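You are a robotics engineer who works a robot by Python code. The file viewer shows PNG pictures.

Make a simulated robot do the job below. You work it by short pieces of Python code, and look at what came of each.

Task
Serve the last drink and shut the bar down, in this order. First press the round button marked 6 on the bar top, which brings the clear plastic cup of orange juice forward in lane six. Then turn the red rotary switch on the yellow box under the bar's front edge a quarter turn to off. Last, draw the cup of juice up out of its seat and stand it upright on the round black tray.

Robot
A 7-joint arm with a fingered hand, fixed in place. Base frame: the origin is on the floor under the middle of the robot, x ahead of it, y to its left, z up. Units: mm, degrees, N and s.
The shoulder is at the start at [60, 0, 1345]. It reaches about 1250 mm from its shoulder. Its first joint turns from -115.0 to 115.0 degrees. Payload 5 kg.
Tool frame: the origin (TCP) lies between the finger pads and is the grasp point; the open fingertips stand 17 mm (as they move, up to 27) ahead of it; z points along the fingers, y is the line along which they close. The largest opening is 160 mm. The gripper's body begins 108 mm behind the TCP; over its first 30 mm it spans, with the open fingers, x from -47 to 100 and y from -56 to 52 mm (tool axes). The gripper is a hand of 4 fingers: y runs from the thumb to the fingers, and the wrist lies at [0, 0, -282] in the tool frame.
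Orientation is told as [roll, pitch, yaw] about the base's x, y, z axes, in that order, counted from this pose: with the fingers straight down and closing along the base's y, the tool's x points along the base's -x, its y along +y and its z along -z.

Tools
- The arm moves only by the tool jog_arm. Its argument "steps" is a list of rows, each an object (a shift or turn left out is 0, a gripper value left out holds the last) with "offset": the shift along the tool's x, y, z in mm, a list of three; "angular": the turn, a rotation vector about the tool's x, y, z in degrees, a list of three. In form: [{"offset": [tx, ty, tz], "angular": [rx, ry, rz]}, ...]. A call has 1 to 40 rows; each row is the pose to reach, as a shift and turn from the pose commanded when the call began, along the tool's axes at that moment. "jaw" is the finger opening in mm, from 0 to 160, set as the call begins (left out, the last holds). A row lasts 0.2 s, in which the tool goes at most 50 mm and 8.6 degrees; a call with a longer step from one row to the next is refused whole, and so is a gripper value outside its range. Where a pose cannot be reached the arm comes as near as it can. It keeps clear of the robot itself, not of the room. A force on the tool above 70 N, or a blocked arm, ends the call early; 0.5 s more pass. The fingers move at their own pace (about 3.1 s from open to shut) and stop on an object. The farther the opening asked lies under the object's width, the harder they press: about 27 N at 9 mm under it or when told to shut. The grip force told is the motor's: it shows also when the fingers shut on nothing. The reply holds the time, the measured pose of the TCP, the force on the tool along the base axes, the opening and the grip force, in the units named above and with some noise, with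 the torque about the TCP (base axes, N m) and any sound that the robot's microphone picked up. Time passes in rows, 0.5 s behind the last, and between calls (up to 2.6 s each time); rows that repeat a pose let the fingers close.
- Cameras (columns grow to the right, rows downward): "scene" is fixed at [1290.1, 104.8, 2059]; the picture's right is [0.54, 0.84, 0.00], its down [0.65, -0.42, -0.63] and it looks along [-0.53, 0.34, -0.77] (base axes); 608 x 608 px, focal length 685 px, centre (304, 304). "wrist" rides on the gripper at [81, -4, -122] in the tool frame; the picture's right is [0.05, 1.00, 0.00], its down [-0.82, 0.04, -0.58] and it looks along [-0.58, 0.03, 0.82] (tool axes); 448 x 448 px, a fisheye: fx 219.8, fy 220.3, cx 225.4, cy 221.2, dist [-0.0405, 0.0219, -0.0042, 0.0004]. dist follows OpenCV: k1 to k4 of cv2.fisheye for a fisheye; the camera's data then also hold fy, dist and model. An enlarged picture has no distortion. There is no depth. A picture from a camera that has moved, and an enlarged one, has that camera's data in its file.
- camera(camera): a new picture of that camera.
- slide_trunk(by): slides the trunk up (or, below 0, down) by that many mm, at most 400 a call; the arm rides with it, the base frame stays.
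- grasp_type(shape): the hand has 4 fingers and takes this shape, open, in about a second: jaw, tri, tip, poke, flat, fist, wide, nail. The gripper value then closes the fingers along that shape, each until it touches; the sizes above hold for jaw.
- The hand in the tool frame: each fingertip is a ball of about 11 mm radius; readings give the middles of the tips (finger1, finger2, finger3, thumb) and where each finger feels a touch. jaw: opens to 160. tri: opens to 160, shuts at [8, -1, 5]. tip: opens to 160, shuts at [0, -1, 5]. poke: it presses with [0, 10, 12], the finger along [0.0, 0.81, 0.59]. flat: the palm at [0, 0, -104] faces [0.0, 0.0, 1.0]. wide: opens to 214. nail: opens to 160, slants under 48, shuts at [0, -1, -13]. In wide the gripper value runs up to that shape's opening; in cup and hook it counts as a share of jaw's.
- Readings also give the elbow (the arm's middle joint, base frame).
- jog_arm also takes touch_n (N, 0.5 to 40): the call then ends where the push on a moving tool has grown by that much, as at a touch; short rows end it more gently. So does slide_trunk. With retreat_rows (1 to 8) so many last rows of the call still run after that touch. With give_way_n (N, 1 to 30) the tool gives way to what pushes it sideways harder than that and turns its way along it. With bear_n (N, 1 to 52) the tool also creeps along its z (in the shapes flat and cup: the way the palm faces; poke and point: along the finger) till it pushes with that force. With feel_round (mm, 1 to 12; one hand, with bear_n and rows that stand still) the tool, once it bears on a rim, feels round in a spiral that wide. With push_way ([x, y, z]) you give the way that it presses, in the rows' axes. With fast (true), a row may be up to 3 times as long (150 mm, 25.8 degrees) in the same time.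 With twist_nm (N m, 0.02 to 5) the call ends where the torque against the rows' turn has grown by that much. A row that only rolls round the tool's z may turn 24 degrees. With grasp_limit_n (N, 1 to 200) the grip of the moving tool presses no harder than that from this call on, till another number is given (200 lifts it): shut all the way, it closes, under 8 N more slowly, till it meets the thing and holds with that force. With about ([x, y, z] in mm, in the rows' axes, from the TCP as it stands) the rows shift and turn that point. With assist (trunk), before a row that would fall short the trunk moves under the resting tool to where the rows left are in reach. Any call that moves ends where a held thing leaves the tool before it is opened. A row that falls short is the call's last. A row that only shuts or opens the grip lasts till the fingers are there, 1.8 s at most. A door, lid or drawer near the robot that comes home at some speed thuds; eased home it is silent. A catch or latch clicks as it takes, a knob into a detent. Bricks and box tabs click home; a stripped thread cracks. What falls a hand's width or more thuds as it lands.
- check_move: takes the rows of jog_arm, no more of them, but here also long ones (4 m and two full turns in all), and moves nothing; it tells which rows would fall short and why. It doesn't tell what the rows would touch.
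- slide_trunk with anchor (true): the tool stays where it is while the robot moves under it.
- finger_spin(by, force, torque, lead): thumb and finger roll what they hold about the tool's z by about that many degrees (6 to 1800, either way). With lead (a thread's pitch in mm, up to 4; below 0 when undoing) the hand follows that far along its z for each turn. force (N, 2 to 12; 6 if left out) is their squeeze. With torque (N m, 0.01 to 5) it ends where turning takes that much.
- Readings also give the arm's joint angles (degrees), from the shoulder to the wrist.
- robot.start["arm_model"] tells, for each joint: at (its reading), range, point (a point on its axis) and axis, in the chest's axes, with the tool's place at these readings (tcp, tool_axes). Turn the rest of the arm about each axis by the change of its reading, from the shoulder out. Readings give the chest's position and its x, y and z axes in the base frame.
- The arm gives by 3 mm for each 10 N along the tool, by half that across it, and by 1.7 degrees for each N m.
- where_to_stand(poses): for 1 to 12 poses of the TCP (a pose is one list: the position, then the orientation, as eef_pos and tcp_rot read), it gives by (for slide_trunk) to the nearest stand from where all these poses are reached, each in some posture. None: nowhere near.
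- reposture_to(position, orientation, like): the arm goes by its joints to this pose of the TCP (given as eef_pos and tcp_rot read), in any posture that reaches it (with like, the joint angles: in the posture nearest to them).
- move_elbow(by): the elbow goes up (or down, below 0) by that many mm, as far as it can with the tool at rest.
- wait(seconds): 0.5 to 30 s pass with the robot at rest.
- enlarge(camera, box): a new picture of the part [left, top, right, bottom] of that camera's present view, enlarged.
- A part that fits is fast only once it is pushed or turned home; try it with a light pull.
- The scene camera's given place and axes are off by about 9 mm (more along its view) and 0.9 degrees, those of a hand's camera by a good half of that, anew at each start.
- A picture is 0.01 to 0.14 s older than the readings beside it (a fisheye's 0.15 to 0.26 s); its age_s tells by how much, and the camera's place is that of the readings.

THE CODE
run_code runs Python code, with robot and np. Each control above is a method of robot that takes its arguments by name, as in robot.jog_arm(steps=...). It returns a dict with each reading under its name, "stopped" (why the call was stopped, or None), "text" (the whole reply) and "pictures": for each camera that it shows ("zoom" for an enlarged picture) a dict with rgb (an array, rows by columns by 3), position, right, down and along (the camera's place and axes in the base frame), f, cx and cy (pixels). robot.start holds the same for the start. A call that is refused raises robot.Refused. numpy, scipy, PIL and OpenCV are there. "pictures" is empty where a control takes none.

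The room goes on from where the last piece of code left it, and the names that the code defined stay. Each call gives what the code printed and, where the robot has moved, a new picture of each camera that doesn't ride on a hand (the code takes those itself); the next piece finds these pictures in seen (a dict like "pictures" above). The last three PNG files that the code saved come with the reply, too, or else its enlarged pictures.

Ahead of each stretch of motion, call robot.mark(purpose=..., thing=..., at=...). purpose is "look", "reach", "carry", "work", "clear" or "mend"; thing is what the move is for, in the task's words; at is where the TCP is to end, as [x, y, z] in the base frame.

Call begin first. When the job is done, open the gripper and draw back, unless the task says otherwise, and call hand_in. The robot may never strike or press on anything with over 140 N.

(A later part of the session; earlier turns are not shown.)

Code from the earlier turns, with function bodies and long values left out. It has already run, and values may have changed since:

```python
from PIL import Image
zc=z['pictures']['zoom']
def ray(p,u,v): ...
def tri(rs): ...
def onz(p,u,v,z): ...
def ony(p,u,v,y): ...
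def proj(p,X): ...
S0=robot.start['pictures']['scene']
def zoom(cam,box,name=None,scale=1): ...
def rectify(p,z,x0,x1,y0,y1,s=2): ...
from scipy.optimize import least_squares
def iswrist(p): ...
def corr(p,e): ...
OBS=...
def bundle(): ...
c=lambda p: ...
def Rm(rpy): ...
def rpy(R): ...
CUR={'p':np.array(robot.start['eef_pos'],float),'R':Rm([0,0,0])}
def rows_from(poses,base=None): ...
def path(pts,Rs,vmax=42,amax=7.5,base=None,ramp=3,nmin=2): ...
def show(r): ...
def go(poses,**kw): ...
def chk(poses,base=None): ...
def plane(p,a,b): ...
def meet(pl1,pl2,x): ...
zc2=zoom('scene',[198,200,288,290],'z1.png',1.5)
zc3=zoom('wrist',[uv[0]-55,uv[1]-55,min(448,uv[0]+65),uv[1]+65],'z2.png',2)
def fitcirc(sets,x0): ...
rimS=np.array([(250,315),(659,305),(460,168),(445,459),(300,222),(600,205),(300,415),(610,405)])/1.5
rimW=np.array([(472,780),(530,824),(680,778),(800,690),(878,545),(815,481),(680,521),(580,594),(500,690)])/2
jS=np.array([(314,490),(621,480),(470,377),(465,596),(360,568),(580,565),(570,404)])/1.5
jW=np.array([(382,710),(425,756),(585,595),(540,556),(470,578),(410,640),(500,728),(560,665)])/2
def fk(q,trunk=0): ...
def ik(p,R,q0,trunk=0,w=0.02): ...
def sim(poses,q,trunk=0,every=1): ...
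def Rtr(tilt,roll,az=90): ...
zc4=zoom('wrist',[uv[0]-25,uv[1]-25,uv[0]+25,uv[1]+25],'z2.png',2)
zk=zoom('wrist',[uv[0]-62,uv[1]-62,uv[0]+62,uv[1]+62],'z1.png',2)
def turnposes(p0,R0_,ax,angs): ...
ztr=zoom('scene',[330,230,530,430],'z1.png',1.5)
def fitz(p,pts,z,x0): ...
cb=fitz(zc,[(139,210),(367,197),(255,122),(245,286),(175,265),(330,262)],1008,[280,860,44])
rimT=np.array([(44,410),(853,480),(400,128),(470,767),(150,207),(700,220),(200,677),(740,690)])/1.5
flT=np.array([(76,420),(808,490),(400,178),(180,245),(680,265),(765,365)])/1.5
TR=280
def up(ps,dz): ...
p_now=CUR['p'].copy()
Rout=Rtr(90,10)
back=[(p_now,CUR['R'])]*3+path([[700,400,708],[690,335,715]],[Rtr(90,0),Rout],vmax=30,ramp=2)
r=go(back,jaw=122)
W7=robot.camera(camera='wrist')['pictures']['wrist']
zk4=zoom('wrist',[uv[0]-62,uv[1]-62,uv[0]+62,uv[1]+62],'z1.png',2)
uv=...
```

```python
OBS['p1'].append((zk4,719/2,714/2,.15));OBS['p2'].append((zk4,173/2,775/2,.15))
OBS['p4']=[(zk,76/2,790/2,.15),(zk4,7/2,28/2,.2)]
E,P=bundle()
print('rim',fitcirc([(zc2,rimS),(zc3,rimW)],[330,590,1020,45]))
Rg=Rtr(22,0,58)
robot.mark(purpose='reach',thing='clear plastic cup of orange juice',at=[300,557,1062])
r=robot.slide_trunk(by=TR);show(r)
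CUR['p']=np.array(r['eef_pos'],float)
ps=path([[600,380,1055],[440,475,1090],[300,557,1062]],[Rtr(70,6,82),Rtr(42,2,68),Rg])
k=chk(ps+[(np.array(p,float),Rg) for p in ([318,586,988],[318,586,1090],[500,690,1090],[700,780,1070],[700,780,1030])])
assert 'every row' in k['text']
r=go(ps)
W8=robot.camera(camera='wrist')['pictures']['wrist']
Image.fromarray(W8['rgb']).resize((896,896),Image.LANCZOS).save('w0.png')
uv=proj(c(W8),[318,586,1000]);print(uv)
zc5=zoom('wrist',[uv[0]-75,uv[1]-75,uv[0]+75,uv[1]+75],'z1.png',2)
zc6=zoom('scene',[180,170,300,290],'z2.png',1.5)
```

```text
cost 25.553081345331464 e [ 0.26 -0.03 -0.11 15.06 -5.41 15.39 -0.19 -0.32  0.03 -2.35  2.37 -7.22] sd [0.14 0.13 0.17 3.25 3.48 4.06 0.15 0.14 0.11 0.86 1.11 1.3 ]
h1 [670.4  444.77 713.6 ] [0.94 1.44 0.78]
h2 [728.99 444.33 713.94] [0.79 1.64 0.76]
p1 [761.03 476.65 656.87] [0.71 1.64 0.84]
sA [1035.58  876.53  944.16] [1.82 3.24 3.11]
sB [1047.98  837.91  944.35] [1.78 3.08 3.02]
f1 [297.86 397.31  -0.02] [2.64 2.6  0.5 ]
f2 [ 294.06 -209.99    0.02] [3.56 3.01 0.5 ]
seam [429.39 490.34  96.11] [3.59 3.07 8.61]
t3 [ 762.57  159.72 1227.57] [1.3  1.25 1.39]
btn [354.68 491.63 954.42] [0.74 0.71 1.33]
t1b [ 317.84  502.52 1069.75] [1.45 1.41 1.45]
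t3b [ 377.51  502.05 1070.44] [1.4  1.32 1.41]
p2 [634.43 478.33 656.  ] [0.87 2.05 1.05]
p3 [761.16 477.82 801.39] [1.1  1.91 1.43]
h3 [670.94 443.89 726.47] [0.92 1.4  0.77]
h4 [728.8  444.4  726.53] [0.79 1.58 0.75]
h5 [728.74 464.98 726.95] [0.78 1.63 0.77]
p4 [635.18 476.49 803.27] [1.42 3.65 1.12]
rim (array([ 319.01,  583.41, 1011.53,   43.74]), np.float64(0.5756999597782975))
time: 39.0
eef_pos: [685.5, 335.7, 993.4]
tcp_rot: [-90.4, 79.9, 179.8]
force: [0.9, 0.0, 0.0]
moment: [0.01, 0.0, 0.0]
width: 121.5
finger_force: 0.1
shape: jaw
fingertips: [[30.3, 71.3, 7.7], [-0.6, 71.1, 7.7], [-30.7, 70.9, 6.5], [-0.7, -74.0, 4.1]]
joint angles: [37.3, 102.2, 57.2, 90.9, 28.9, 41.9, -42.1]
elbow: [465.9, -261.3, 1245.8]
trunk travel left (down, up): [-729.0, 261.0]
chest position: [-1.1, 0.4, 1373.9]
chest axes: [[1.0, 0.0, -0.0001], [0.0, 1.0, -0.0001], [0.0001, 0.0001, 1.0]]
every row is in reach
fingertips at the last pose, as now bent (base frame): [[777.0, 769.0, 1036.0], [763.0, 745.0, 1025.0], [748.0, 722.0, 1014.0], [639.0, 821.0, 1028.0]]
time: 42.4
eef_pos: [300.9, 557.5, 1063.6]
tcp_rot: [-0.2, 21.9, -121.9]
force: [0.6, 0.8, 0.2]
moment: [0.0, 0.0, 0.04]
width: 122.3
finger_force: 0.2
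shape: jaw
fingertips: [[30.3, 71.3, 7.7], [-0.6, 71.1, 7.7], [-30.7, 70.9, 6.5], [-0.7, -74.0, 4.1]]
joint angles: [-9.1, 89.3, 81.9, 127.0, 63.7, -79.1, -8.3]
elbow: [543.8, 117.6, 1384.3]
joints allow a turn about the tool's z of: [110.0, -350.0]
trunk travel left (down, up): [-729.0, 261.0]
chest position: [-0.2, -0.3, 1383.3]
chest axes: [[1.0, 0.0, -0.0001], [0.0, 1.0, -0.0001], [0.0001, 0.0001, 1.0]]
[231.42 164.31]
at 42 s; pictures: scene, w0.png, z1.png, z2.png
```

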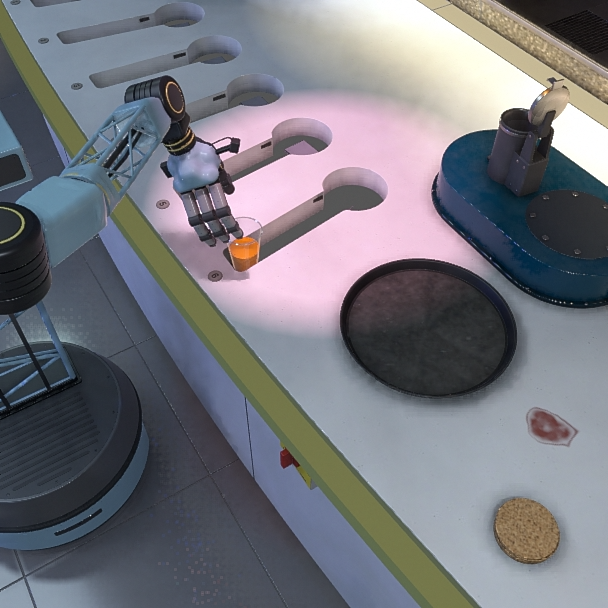

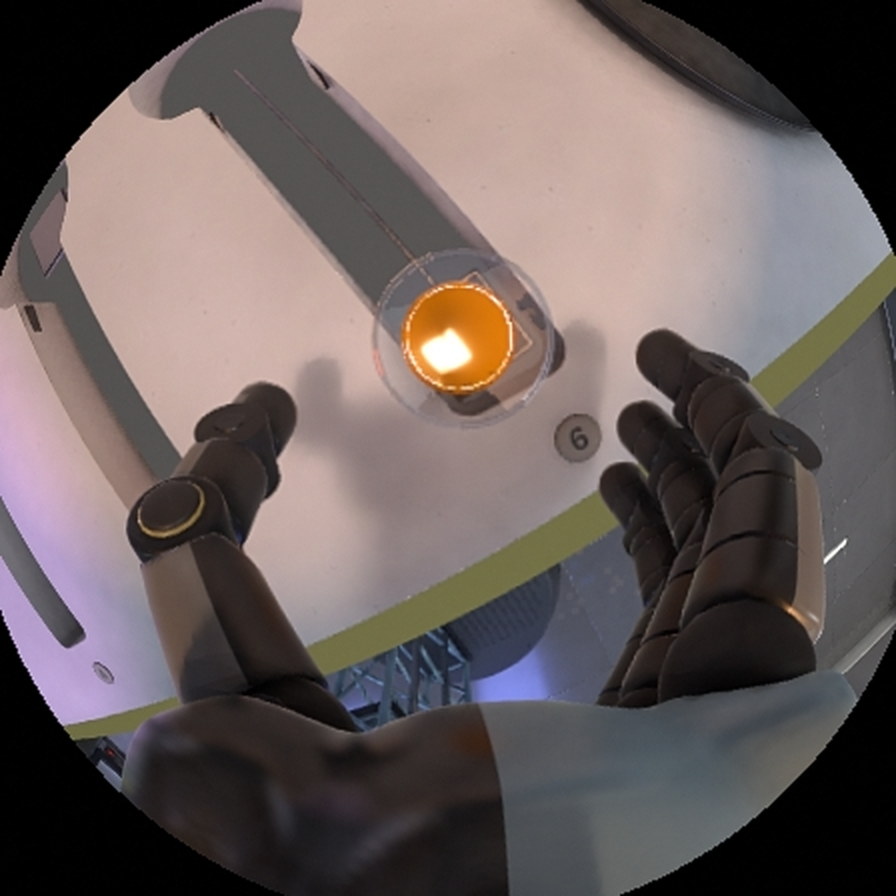

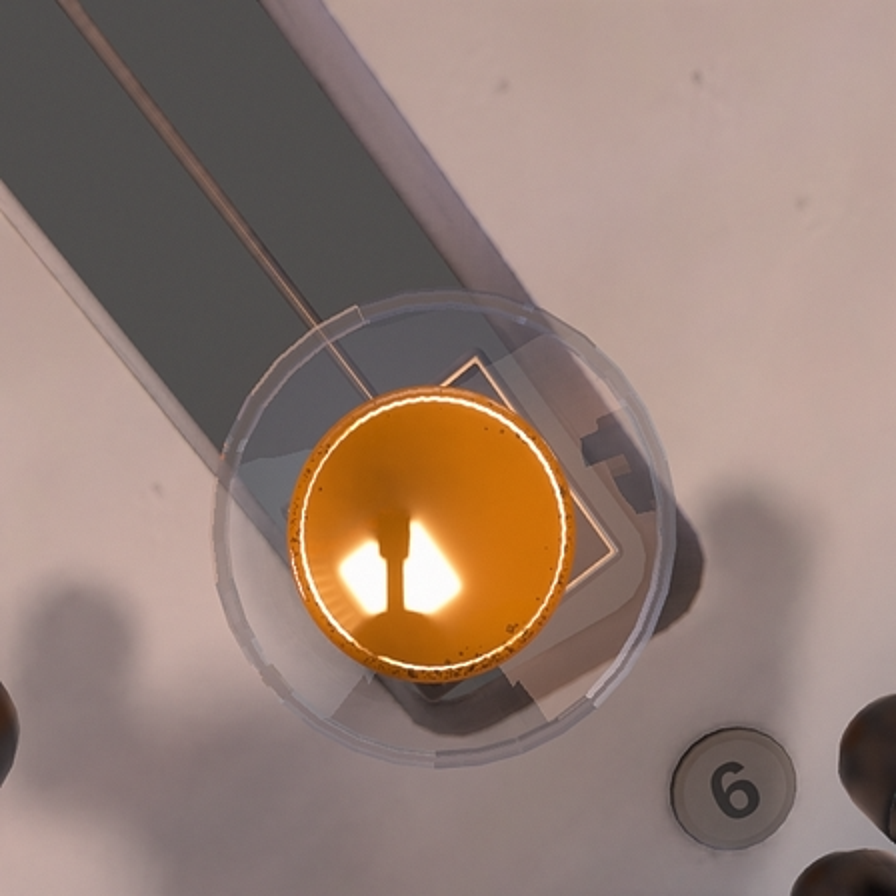

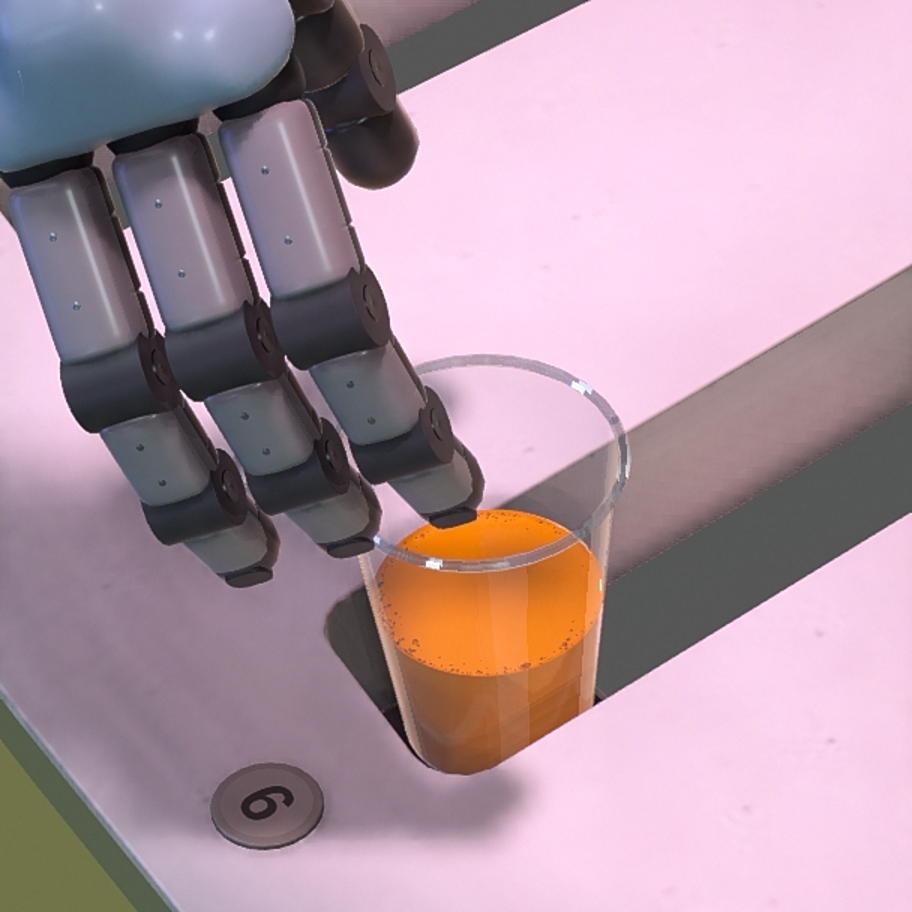

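```python
OBS['btn'].append((zc5,733/2,788/2,.15))
E,P=bundle()
rim5=np.array([(212,530),(677,540),(445,289),(437,768),(280,358),(608,355),(275,696),(612,697)])/2
j5=np.array([(288,540),(576,535),(435,386),(430,684),(332,428),(535,432),(330,640),(535,638)])/2
print('rim',fitcirc([(zc2,rimS),(zc3,rimW),(zc5,rim5)],[330,590,1020,45]))
print('juice',fitcirc([(zc2,jS),(zc3,jW),(zc5,j5)],[330,590,970,35]))
print(fitz(zc5,rim5,1011,[320,585,44]),fitz(zc5,j5,958,[320,585,33]))
for nm,uv in dict(rimA=(287,185),rimB=(259,720),wallA=(303,208),wallB=(276,694),jA=(595,252),jB=(583,667),topA=(640,258),topB=(628,663)).items():
    o,d=ray(c(zc4),uv[0]/2,uv[1]/2);C=np.array([319.,584]);t=((C-o[:2])@d[:2])/(d[:2]@d[:2]);X=o+t*d;print(nm,X,np.linalg.norm(X[:2]-C))
print('plate corner',[onz(c(zc5),477/2,357/2,z) for z in (900,910)],[onz(c(zc5),617/2,553/2,z) for z in (900,910)])
print('slot left',onz(c(zc5),0,183/2,951),onz(c(zc5),218/2,478/2,951),onz(c(zc5),415/2,715/2,951),'right',onz(c(zc5),322/2,0,951),onz(c(zc5),690/2,520/2,951),'front',onz(c(zc5),490/2,728/2,951),onz(c(zc5),675/2,620/2,951))
```

```text
cost 27.45137066926562 e [ 0.22  0.02 -0.24 14.56 -6.87 12.99 -0.35 -0.27  0.03 -2.11  1.02 -7.83] sd [0.13 0.13 0.15 3.22 3.4  3.81 0.12 0.13 0.11 0.76 0.85 1.26]
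h1 [670.73 445.81 713.16] [0.93 1.34 0.72]
h2 [729.66 445.59 713.55] [0.71 1.51 0.68]
p1 [761.79 478.04 656.38] [0.6  1.47 0.81]
sA [1035.76  879.04  944.76] [1.82 2.96 3.07]
sB [1048.23  840.34  944.93] [1.77 2.8  2.99]
f1 [300.08 398.42  -0.01] [2.38 2.5  0.5 ]
f2 [ 297.24 -209.      0.01] [3.1  2.94 0.5 ]
seam [431.28 491.58  96.23] [3.43 2.99 8.57]
t3 [ 762.47  159.77 1227.51] [1.3  1.24 1.39]
btn [353.7  492.15 953.88] [0.49 0.48 1.25]
t1b [ 317.79  502.53 1069.8 ] [1.45 1.41 1.45]
t3b [ 377.42  502.1  1070.54] [1.39 1.31 1.41]
p2 [634.61 479.59 655.45] [0.87 1.94 1.02]
p3 [761.47 478.99 801.19] [1.09 1.82 1.42]
h3 [671.28 444.91 726.12] [0.91 1.3  0.72]
h4 [729.48 445.62 726.23] [0.71 1.46 0.69]
h5 [729.38 466.23 726.63] [0.72 1.5  0.71]
p4 [635.05 478.39 803.59] [1.42 3.49 1.1 ]
rim (array([ 317.68,  583.05, 1011.7 ,   43.51]), np.float64(0.9515668707878515))
juice (array([316.96, 583.09, 957.42,  33.56]), np.float64(0.799755884330378))
[316.7  581.93  43.23] [316.15 582.41  33.63]
rimA [ 346.35  613.27 1012.8 ] 40.05928570949066
rimB [ 292.66  545.74 1012.09] 46.448691121034514
wallA [ 343.62  610.7  1009.88] 36.31794125914569
wallB [ 294.74  549.29 1009.61] 42.34204588638884
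jA [339.68 606.85 959.85] 30.81743307069847
jB [297.8  554.31 959.38] 36.48362401266575
topA [339.17 606.34 952.14] 30.099581776849273
topB [298.26 555.05 951.97] 35.61248074069418
plate corner [array([352.27, 618.13, 900.  ]), array([350.9 , 617.14, 910.  ])] [array([362.39, 552.18, 900.  ]), array([360.7 , 553.28, 910.  ])]
slot left [269.99 696.29 951.  ] [279.12 619.34 951.  ] [292.11 547.24 951.  ] right [350.27 692.34 951.  ] [372.49 556.12 951.  ] front [306.85 535.18 951.  ] [358.99 536.54 951.  ]
at 42 s; pictures: none, as the robot has not moved
```

```python
G=np.array([315.5,580.6,988.5])
robot.mark(purpose='reach',thing='clear plastic cup of orange juice',at=[float(a) for a in G])
CUR['p']=np.array(r['eef_pos'],float)
r=go(path([G],[Rg],vmax=18,ramp=2),jaw=106)
W9=robot.camera(camera='wrist')['pictures']['wrist']
Image.fromarray(W9['rgb']).resize((896,896),Image.LANCZOS).save('w0.png')
zc6=zoom('scene',[190,185,300,295],'z2.png',1.5)
```

```text
time: 44.3
eef_pos: [314.9, 581.6, 989.6]
tcp_rot: [-0.3, 21.9, -121.9]
force: [0.4, -0.9, 1.4]
moment: [-0.01, 0.01, -0.03]
width: 105.6
finger_force: 0.1
shape: jaw
fingertips: [[30.4, 62.9, 6.6], [0.1, 63.7, 6.4], [-30.3, 63.0, 7.1], [0.4, -64.1, 4.7]]
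joint angles: [-10.7, 93.3, 75.9, 121.5, 57.7, -74.9, -9.7]
elbow: [538.7, 135.1, 1337.1]
joints allow a turn about the tool's z of: [70.0, -350.0]
trunk travel left (down, up): [-739.0, 251.0]
chest position: [-0.8, 0.7, 1378.4]
chest axes: [[1.0, 0.0, 0.0], [0.0, 1.0, -0.0002], [0.0, 0.0002, 1.0]]
at 44 s; pictures: scene, w0.png, z2.png
```

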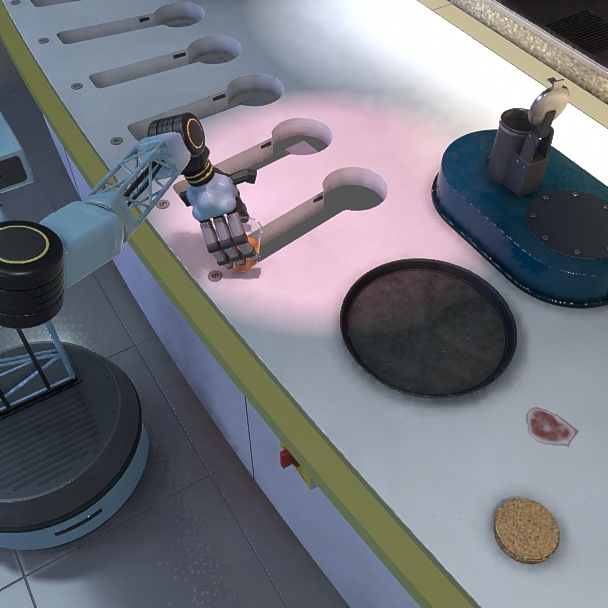

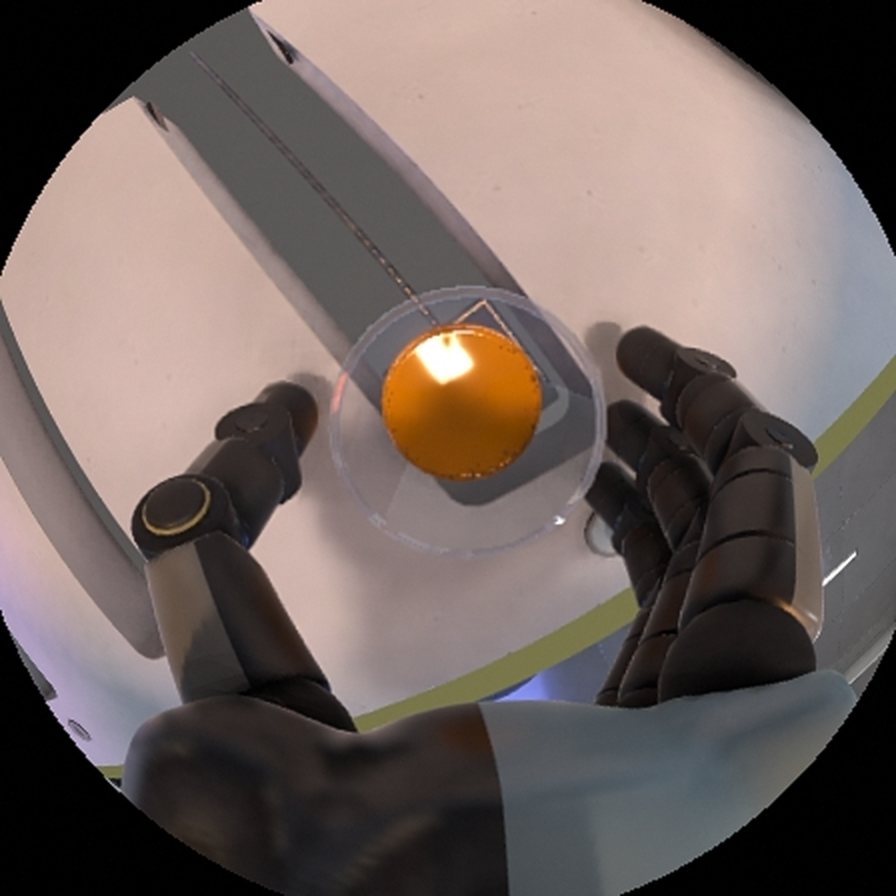

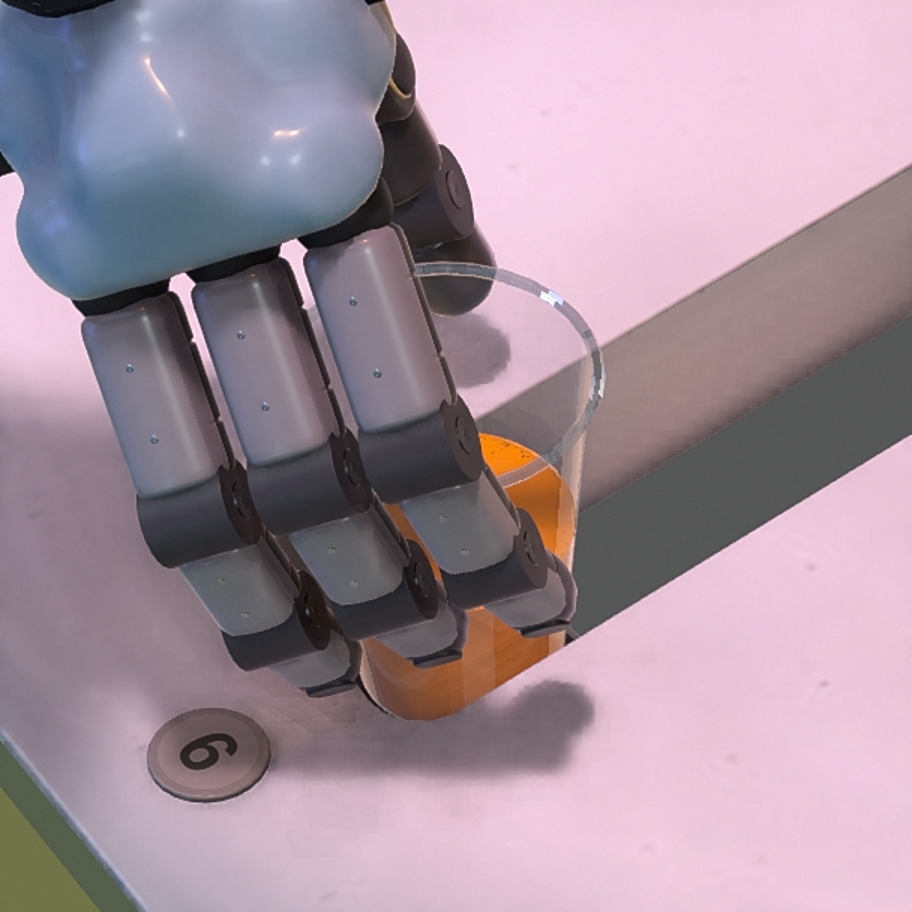

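```python
robot.mark(purpose='carry',thing='clear plastic cup of orange juice',at=[702,780,1036])
r=go([(CUR['p'],Rg)]*5,jaw=0,grasp_limit_n=8)
W10=robot.camera(camera='wrist')['pictures']['wrist']
Image.fromarray(W10['rgb']).resize((896,896),Image.LANCZOS).save('w0.png')
zc7=zoom('scene',[190,185,300,295],'z2.png',1.5)
```

```text
time: 47.3
eef_pos: [315.4, 581.2, 989.0]
tcp_rot: [-0.3, 21.9, -121.9]
force: [0.7, 0.1, -0.1]
mean force: [0.4, -0.03, 0.05]
moment: [-0.01, 0.01, 0.0]
width: 61.4
finger_force: 8.5
shape: jaw
fingertips: [[30.6, 39.2, 5.9], [0.3, 46.3, 5.4], [-31.0, 33.3, 5.2], [0.0, -44.9, 4.6]]
touch: [[26.0, 34.1, -0.8], [-0.3, 37.7, 5.1], [-24.2, 28.1, 8.5], [2.4, -33.9, 3.5]]
joint angles: [-10.7, 93.3, 75.8, 121.5, 57.7, -74.9, -9.7]
elbow: [538.7, 135.1, 1337.1]
joints allow a turn about the tool's z of: [70.0, -350.0]
trunk travel left (down, up): [-734.0, 256.0]
chest position: [-0.6, 0.9, 1378.4]
chest axes: [[1.0, 0.0, -0.0001], [0.0, 1.0, -0.0003], [0.0001, 0.0003, 1.0]]
at 47 s; pictures: scene, w0.png, z2.png
```

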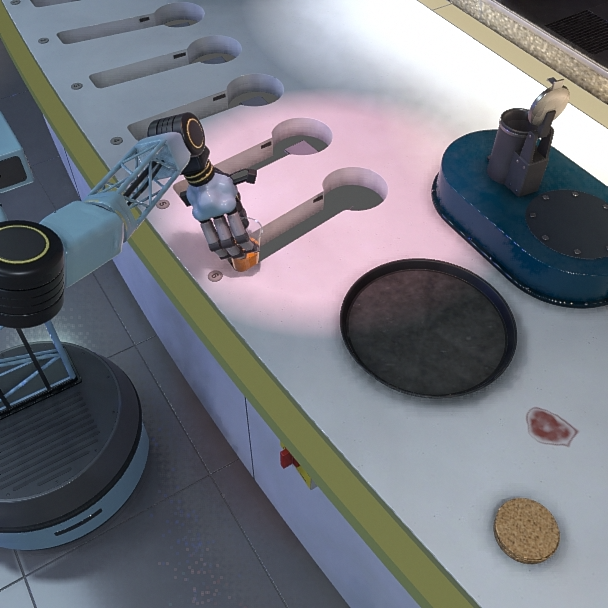

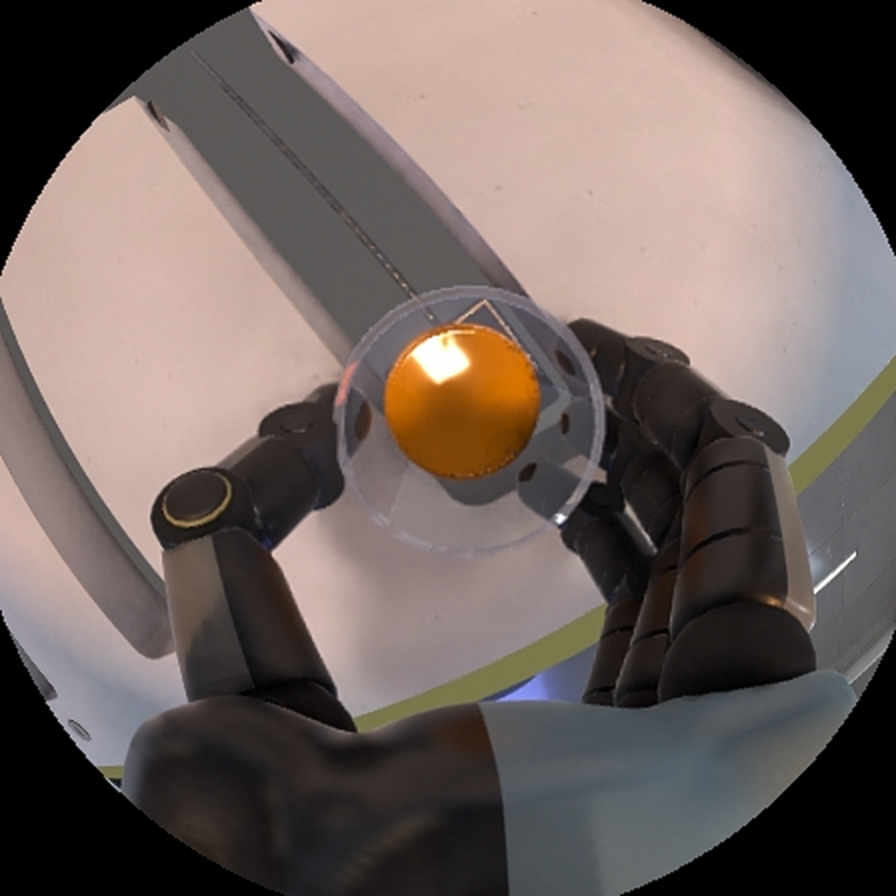

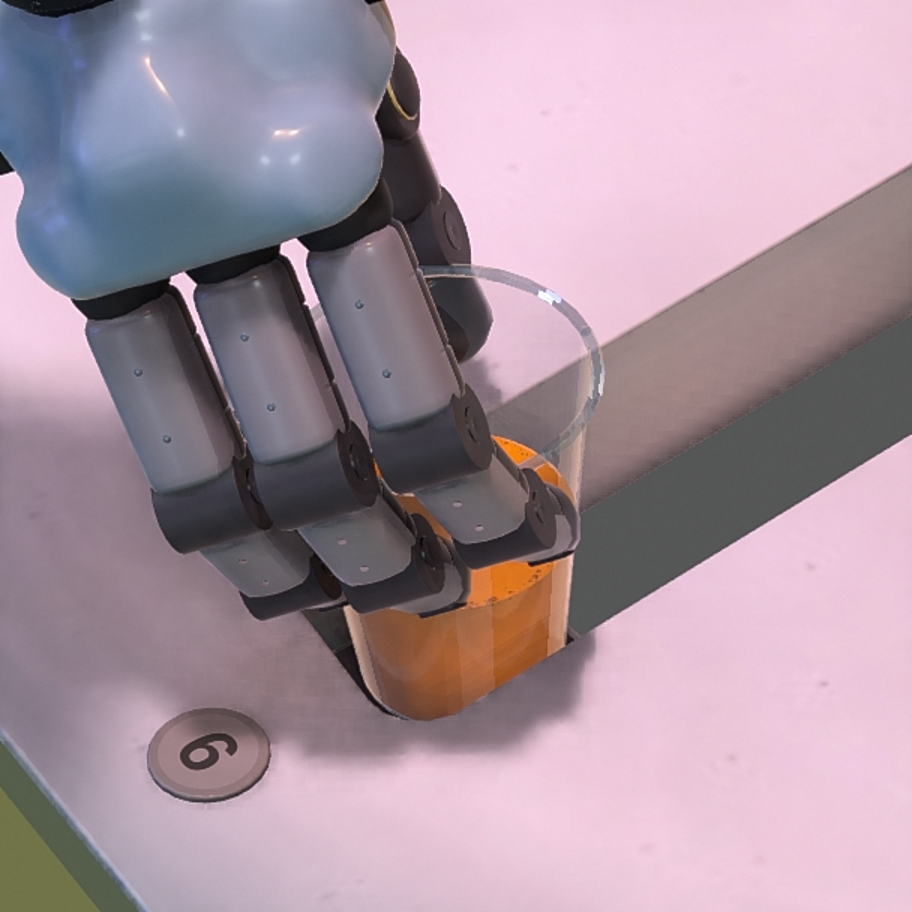

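```python
p0=CUR['p'].copy()
r=go([(p0+[0,0,d],Rg) for d in (2,5,10,17,26,37,50,64,78,90,99,104,106)])
W11=robot.camera(camera='wrist')['pictures']['wrist']
Image.fromarray(W11['rgb']).resize((896,896),Image.LANCZOS).save('w0.png')
zc8=zoom('scene',[180,160,300,280],'z2.png',1.5)
```

```text
time: 50.2
eef_pos: [315.8, 581.0, 1094.9]
tcp_rot: [-0.3, 21.9, -121.9]
force: [0.4, -0.6, -1.6]
moment: [0.03, 0.04, 0.0]
width: 61.1
finger_force: 8.9
shape: jaw
fingertips: [[29.1, 38.5, 5.9], [0.3, 46.3, 5.4], [-31.0, 33.3, 5.2], [0.0, -44.9, 4.6]]
touch: [[25.9, 32.6, -0.3], [-1.5, 37.5, 4.9], [-24.7, 28.0, 8.9], [2.1, -33.7, 3.9]]
joint angles: [-9.9, 87.8, 84.4, 123.5, 67.2, -78.8, -11.6]
elbow: [542.3, 126.9, 1406.3]
joints allow a turn about the tool's z of: [130.0, -170.0]
trunk travel left (down, up): [-734.0, 256.0]
chest position: [0.2, 0.8, 1388.4]
chest axes: [[1.0, 0.0, 0.0], [0.0, 1.0, -0.0002], [0.0, 0.0002, 1.0]]
at 50 s; pictures: scene, w0.png, z2.png
```

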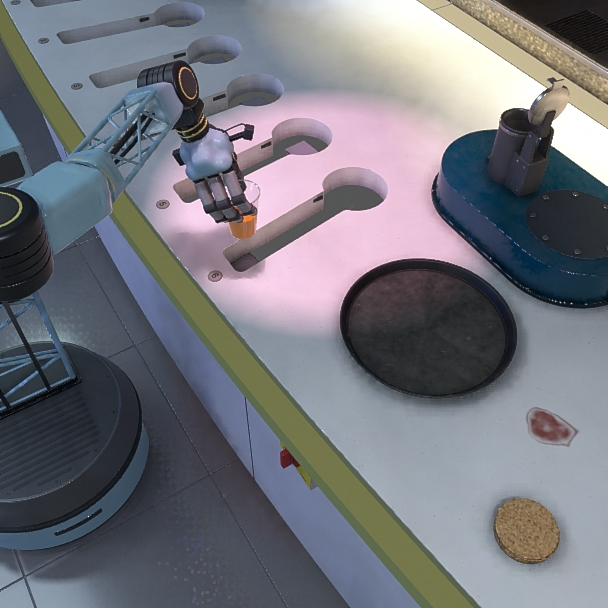

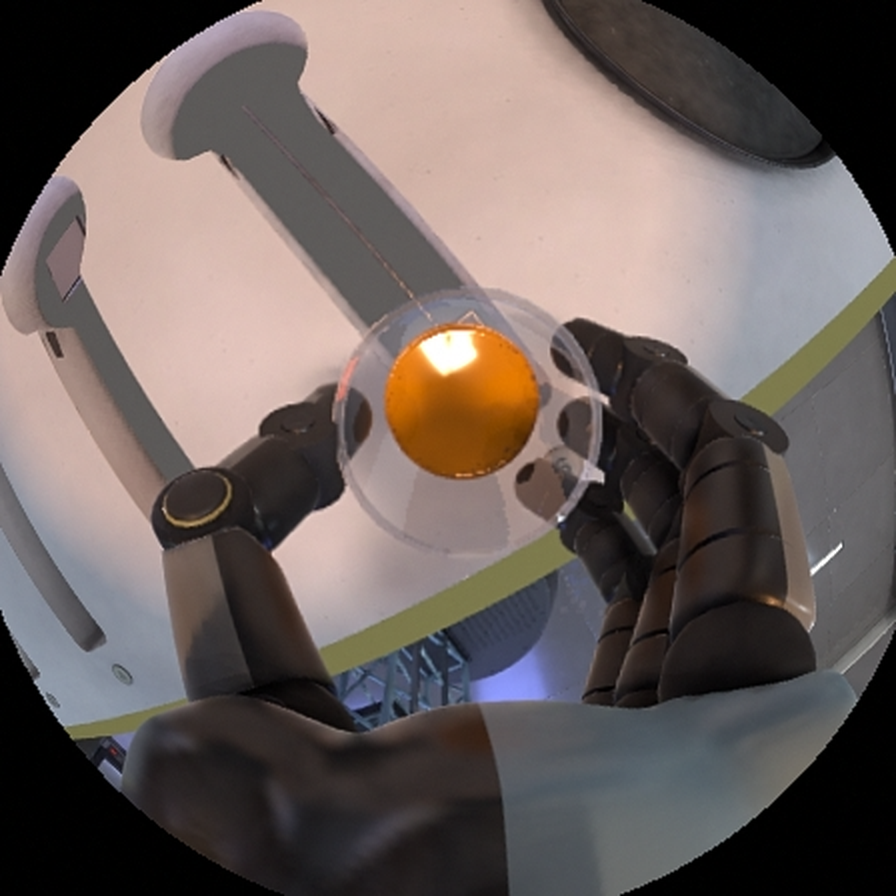

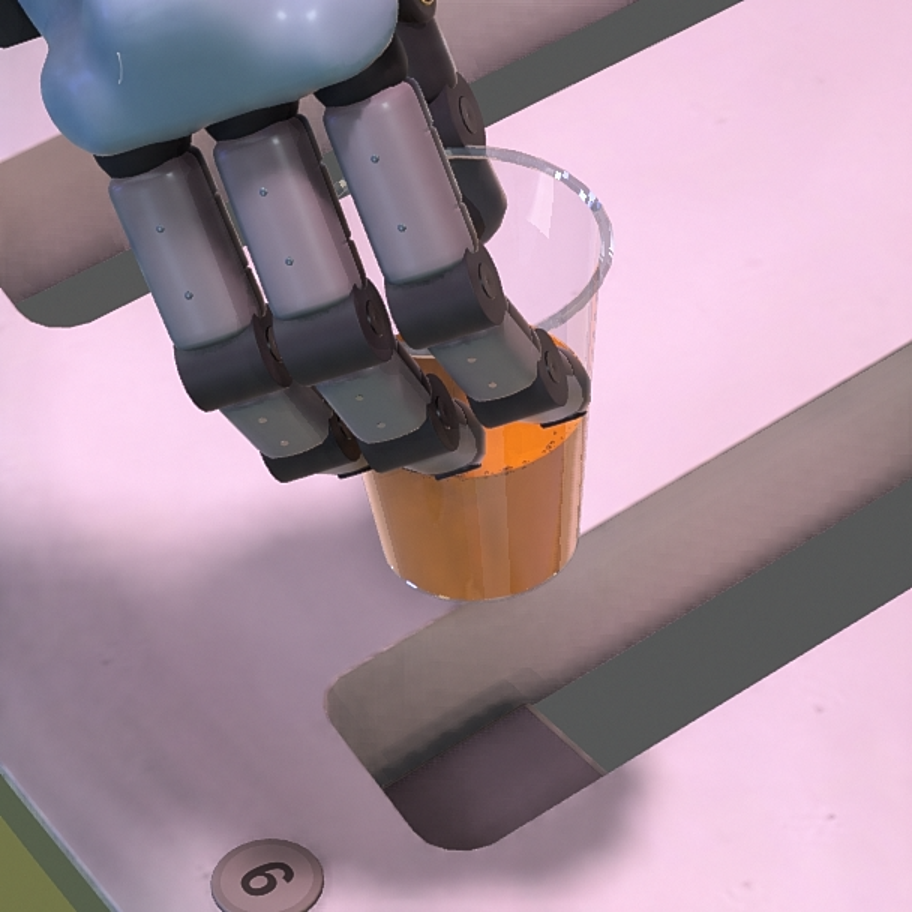

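```python
pts=np.array([(386,556),(410,587),(445,599),(478,601),(520,594),(555,577),(577,545)])/1.5
for z in (995,1000,1005,1010,1015): print(z,fitz(zc8,pts,z,[316,582,28]))
print('rim',fitz(zc8,np.array([(613,245),(470,146),(560,172),(592,297),(540,335)])/1.5,1118,[316,582,44]))
for z in (970,975): print(z,fitz(ztr,rimT,z,[700,800,170]))
print(fitz(ztr,flT,955,[700,800,160]))
T=np.array([702,780,1046.])
cp=path([[480,670,1100],[660,760,1090],T+[0,0,16]],[Rtr(22,0,56),Rtr(22,0,53),Rtr(22,0,52)],vmax=30,ramp=5)
print(len(cp),np.array([p for p,R in cp]))
chk(cp+[(T-[0,0,20],cp[-1][1])])
```

```text
995 [301.05 592.92  28.81]
1000 [305.7  590.71  28.67]
1005 [310.36 588.49  28.54]
1010 [315.01 586.28  28.4 ]
1015 [319.67 584.06  28.26]
rim [317.6  585.12  42.04]
970 [705.33 788.6  176.7 ]
975 [708.01 785.54 175.88]
[706.81 787.49 160.67]
20 [[ 319.79  583.02 1094.83]
 [ 328.37  587.85 1095.44]
 [ 341.26  595.07 1096.28]
 [ 358.48  604.64 1097.24]
 [ 380.06  616.54 1098.22]
 [ 406.03  630.69 1099.08]
 [ 432.09  644.71 1099.64]
 [ 458.23  658.58 1099.93]
 [ 484.44  672.31 1099.99]
 [ 510.75  685.88 1099.75]
 [ 537.12  699.29 1099.13]
 [ 563.54  712.57 1098.11]
 [ 590.01  725.73 1096.64]
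 [ 616.49  738.78 1094.66]
 [ 642.98  751.73 1092.06]
 [ 664.96  762.4  1088.87]
 [ 680.76  769.96 1079.99]
 [ 691.45  775.03 1071.11]
 [ 698.45  778.33 1064.99]
 [ 702.    780.   1062.  ]]
every row is in reach
fingertips at the last pose, as now bent (base frame): [[750.0, 780.0, 1032.0], [740.0, 754.0, 1020.0], [713.0, 739.0, 1009.0], [667.0, 809.0, 1022.0]]
at 50 s; pictures: scene
```

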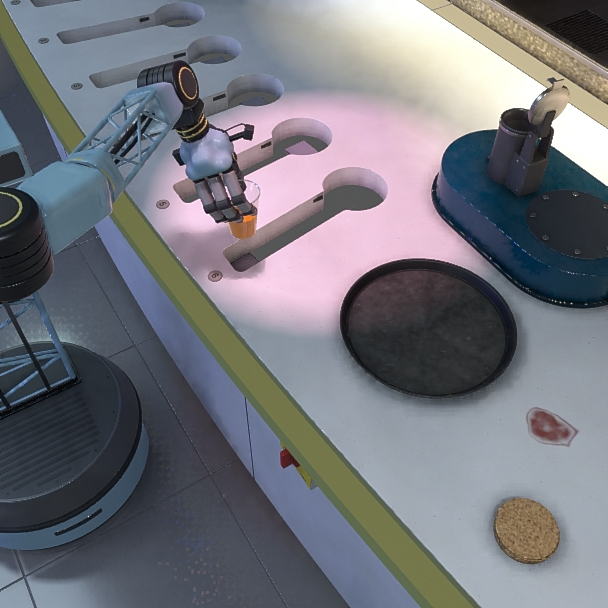

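```python
Rt=Rtr(22,0,52)
robot.mark(purpose='carry',thing='clear plastic cup of orange juice',at=[702,780,1037])
cp=path([[480,670,1098],[655,757,1086],[702,780,1052]],[Rtr(22,0,56),Rtr(22,0,53),Rt],vmax=30,ramp=5)
r=go(cp)
assert r['stopped'] is None
p0=CUR['p'].copy()
r=go([(p0-[0,0,d],Rt) for d in np.arange(2,27,1.5)],touch_n=2.5)
W12=robot.camera(camera='wrist')['pictures']['wrist']
Image.fromarray(W12['rgb']).resize((896,896),Image.LANCZOS).save('w0.png')
zc9=zoom('scene',[360,230,490,360],'z2.png',1.5)
```

```text
time: 54.8
eef_pos: [703.2, 780.5, 1051.9]
tcp_rot: [0.1, 22.2, -128.0]
force: [-0.2, 0.1, -1.7]
moment: [0.01, 0.0, 0.01]
width: 60.7
finger_force: 7.9
shape: jaw
fingertips: [[29.1, 38.5, 5.9], [0.3, 46.3, 5.4], [-30.2, 33.3, 5.8], [-0.5, -44.3, 4.3]]
touch: [[25.2, 32.4, 0.5], [-0.7, 36.6, 5.2], [-23.9, 27.6, 8.1], [2.0, -34.3, 5.1]]
joint angles: [-26.4, 92.5, 85.2, 50.0, 81.1, -64.7, -62.9]
elbow: [487.7, 263.8, 1356.7]
joints allow a turn about the tool's z of: [240.0, -100.0]
trunk travel left (down, up): [-744.0, 246.0]
chest position: [0.9, 0.2, 1379.2]
chest axes: [[1.0, 0.0, -0.0002], [0.0, 1.0, -0.0004], [0.0002, 0.0004, 1.0]]
time: 57.2
eef_pos: [702.1, 780.9, 1039.7]
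tcp_rot: [0.1, 22.2, -128.0]
force: [0.5, 0.2, -0.2]
moment: [0.0, -0.01, 0.02]
width: 60.6
finger_force: 7.8
shape: jaw
fingertips: [[29.1, 38.5, 5.9], [0.3, 46.3, 5.4], [-30.2, 33.3, 5.8], [-0.5, -44.3, 4.3]]
touch: [[26.5, 33.2, 0.3], [0.0, 37.3, 5.1], [-23.7, 27.6, 8.3], [2.6, -33.9, 2.5]]
joint angles: [-26.6, 93.2, 84.8, 49.7, 80.9, -64.0, -62.8]
elbow: [486.9, 260.6, 1348.4]
joints allow a turn about the tool's z of: [240.0, -110.0]
trunk travel left (down, up): [-735.0, 255.0]
chest position: [0.9, 0.2, 1379.2]
chest axes: [[1.0, 0.0, -0.0001], [0.0, 1.0, -0.0003], [0.0001, 0.0003, 1.0]]
stopped in row 10: the force on the tool changed by as much as was asked; the commanded pose now lies on the row's line, as far along as the tool got
at 57 s; pictures: scene, w0.png, z2.png
```

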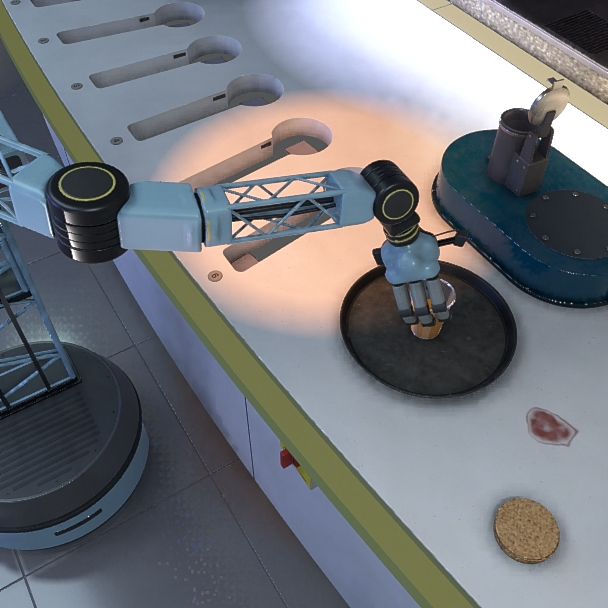

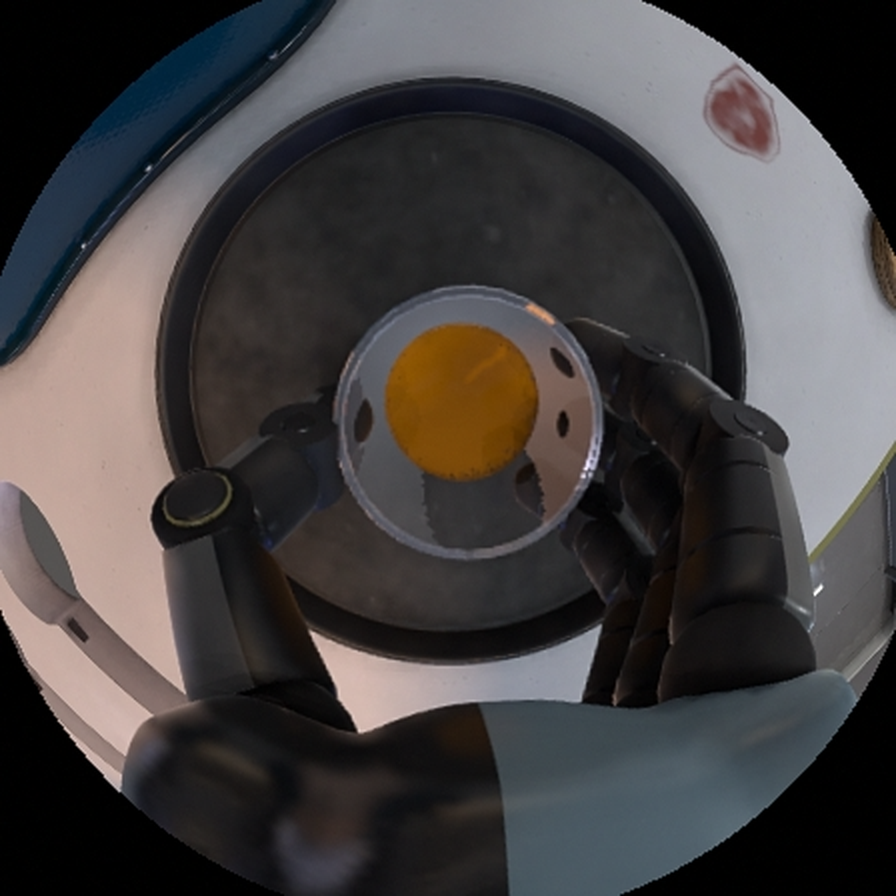

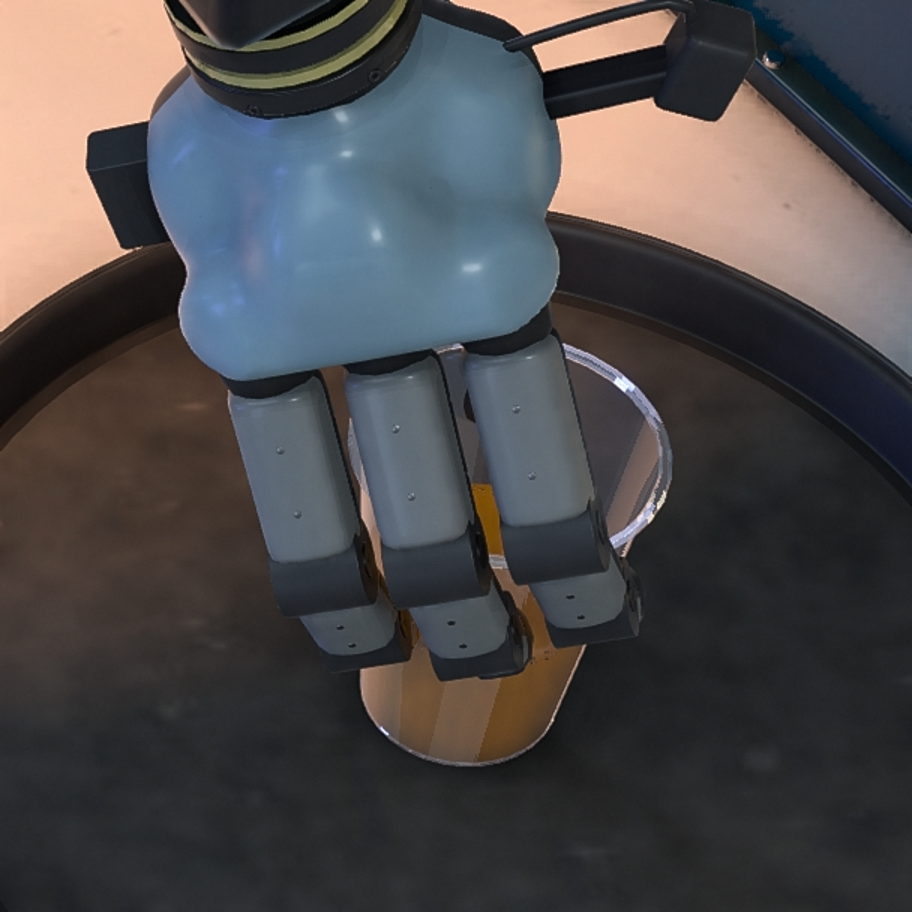

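```python
CUR['R']=Rt
p0=CUR['p'].copy()
robot.mark(purpose='clear',thing='clear plastic cup of orange juice',at=[610,665,1190])
r=go([(p0,Rt)],jaw=125)
assert r['width']>112
r=go(path([p0-Rt[:,2]*85,[610,665,1190]],[Rt,Rt],vmax=35,ramp=3))
W13=robot.camera(camera='wrist')['pictures']['wrist']
Image.fromarray(W13['rgb']).resize((896,896),Image.LANCZOS).save('w0.png')
zc10=zoom('scene',[330,230,530,430],'z1.png',1.5)
zs3=zoom('scene',[245,415,345,515],'z2.png')
```

```text
time: 59.4
eef_pos: [702.2, 780.9, 1040.0]
tcp_rot: [0.0, 22.3, -128.1]
force: [-0.5, -0.3, 0.5]
mean force: [0.15, -0.15, -0.21]
moment: [-0.03, 0.02, 0.01]
width: 125.7
finger_force: 0.1
shape: jaw
fingertips: [[30.3, 73.0, 5.8], [-0.2, 74.0, 6.7], [-29.9, 73.4, 6.7], [0.4, -75.0, 3.8]]
joint angles: [-26.6, 93.1, 84.8, 49.8, 80.8, -63.9, -62.7]
elbow: [485.9, 260.4, 1345.1]
joints allow a turn about the tool's z of: [240.0, -110.0]
trunk travel left (down, up): [-735.0, 255.0]
chest position: [0.9, 0.2, 1379.2]
chest axes: [[1.0, 0.0, -0.0001], [0.0, 1.0, -0.0004], [0.0001, 0.0004, 1.0]]
time: 61.8
eef_pos: [610.0, 663.0, 1189.1]
tcp_rot: [0.0, 22.4, -128.1]
force: [0.0, 0.0, 0.0]
moment: [-0.01, -0.01, -0.02]
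width: 125.5
finger_force: 0.0
shape: jaw
fingertips: [[30.3, 73.0, 5.8], [-0.6, 73.4, 6.2], [-29.9, 73.4, 6.7], [0.4, -75.0, 3.8]]
joint angles: [-8.6, 81.5, 88.6, 86.7, 82.6, -73.0, -44.4]
elbow: [542.1, 118.8, 1448.4]
joints allow a turn about the tool's z of: [220.0, -120.0]
trunk travel left (down, up): [-735.0, 255.0]
chest position: [1.3, 0.5, 1379.4]
chest axes: [[1.0, 0.0, -0.0001], [0.0, 1.0, -0.0002], [0.0001, 0.0002, 1.0]]
at 62 s; pictures: scene, w0.png, z1.png, z2.png
```

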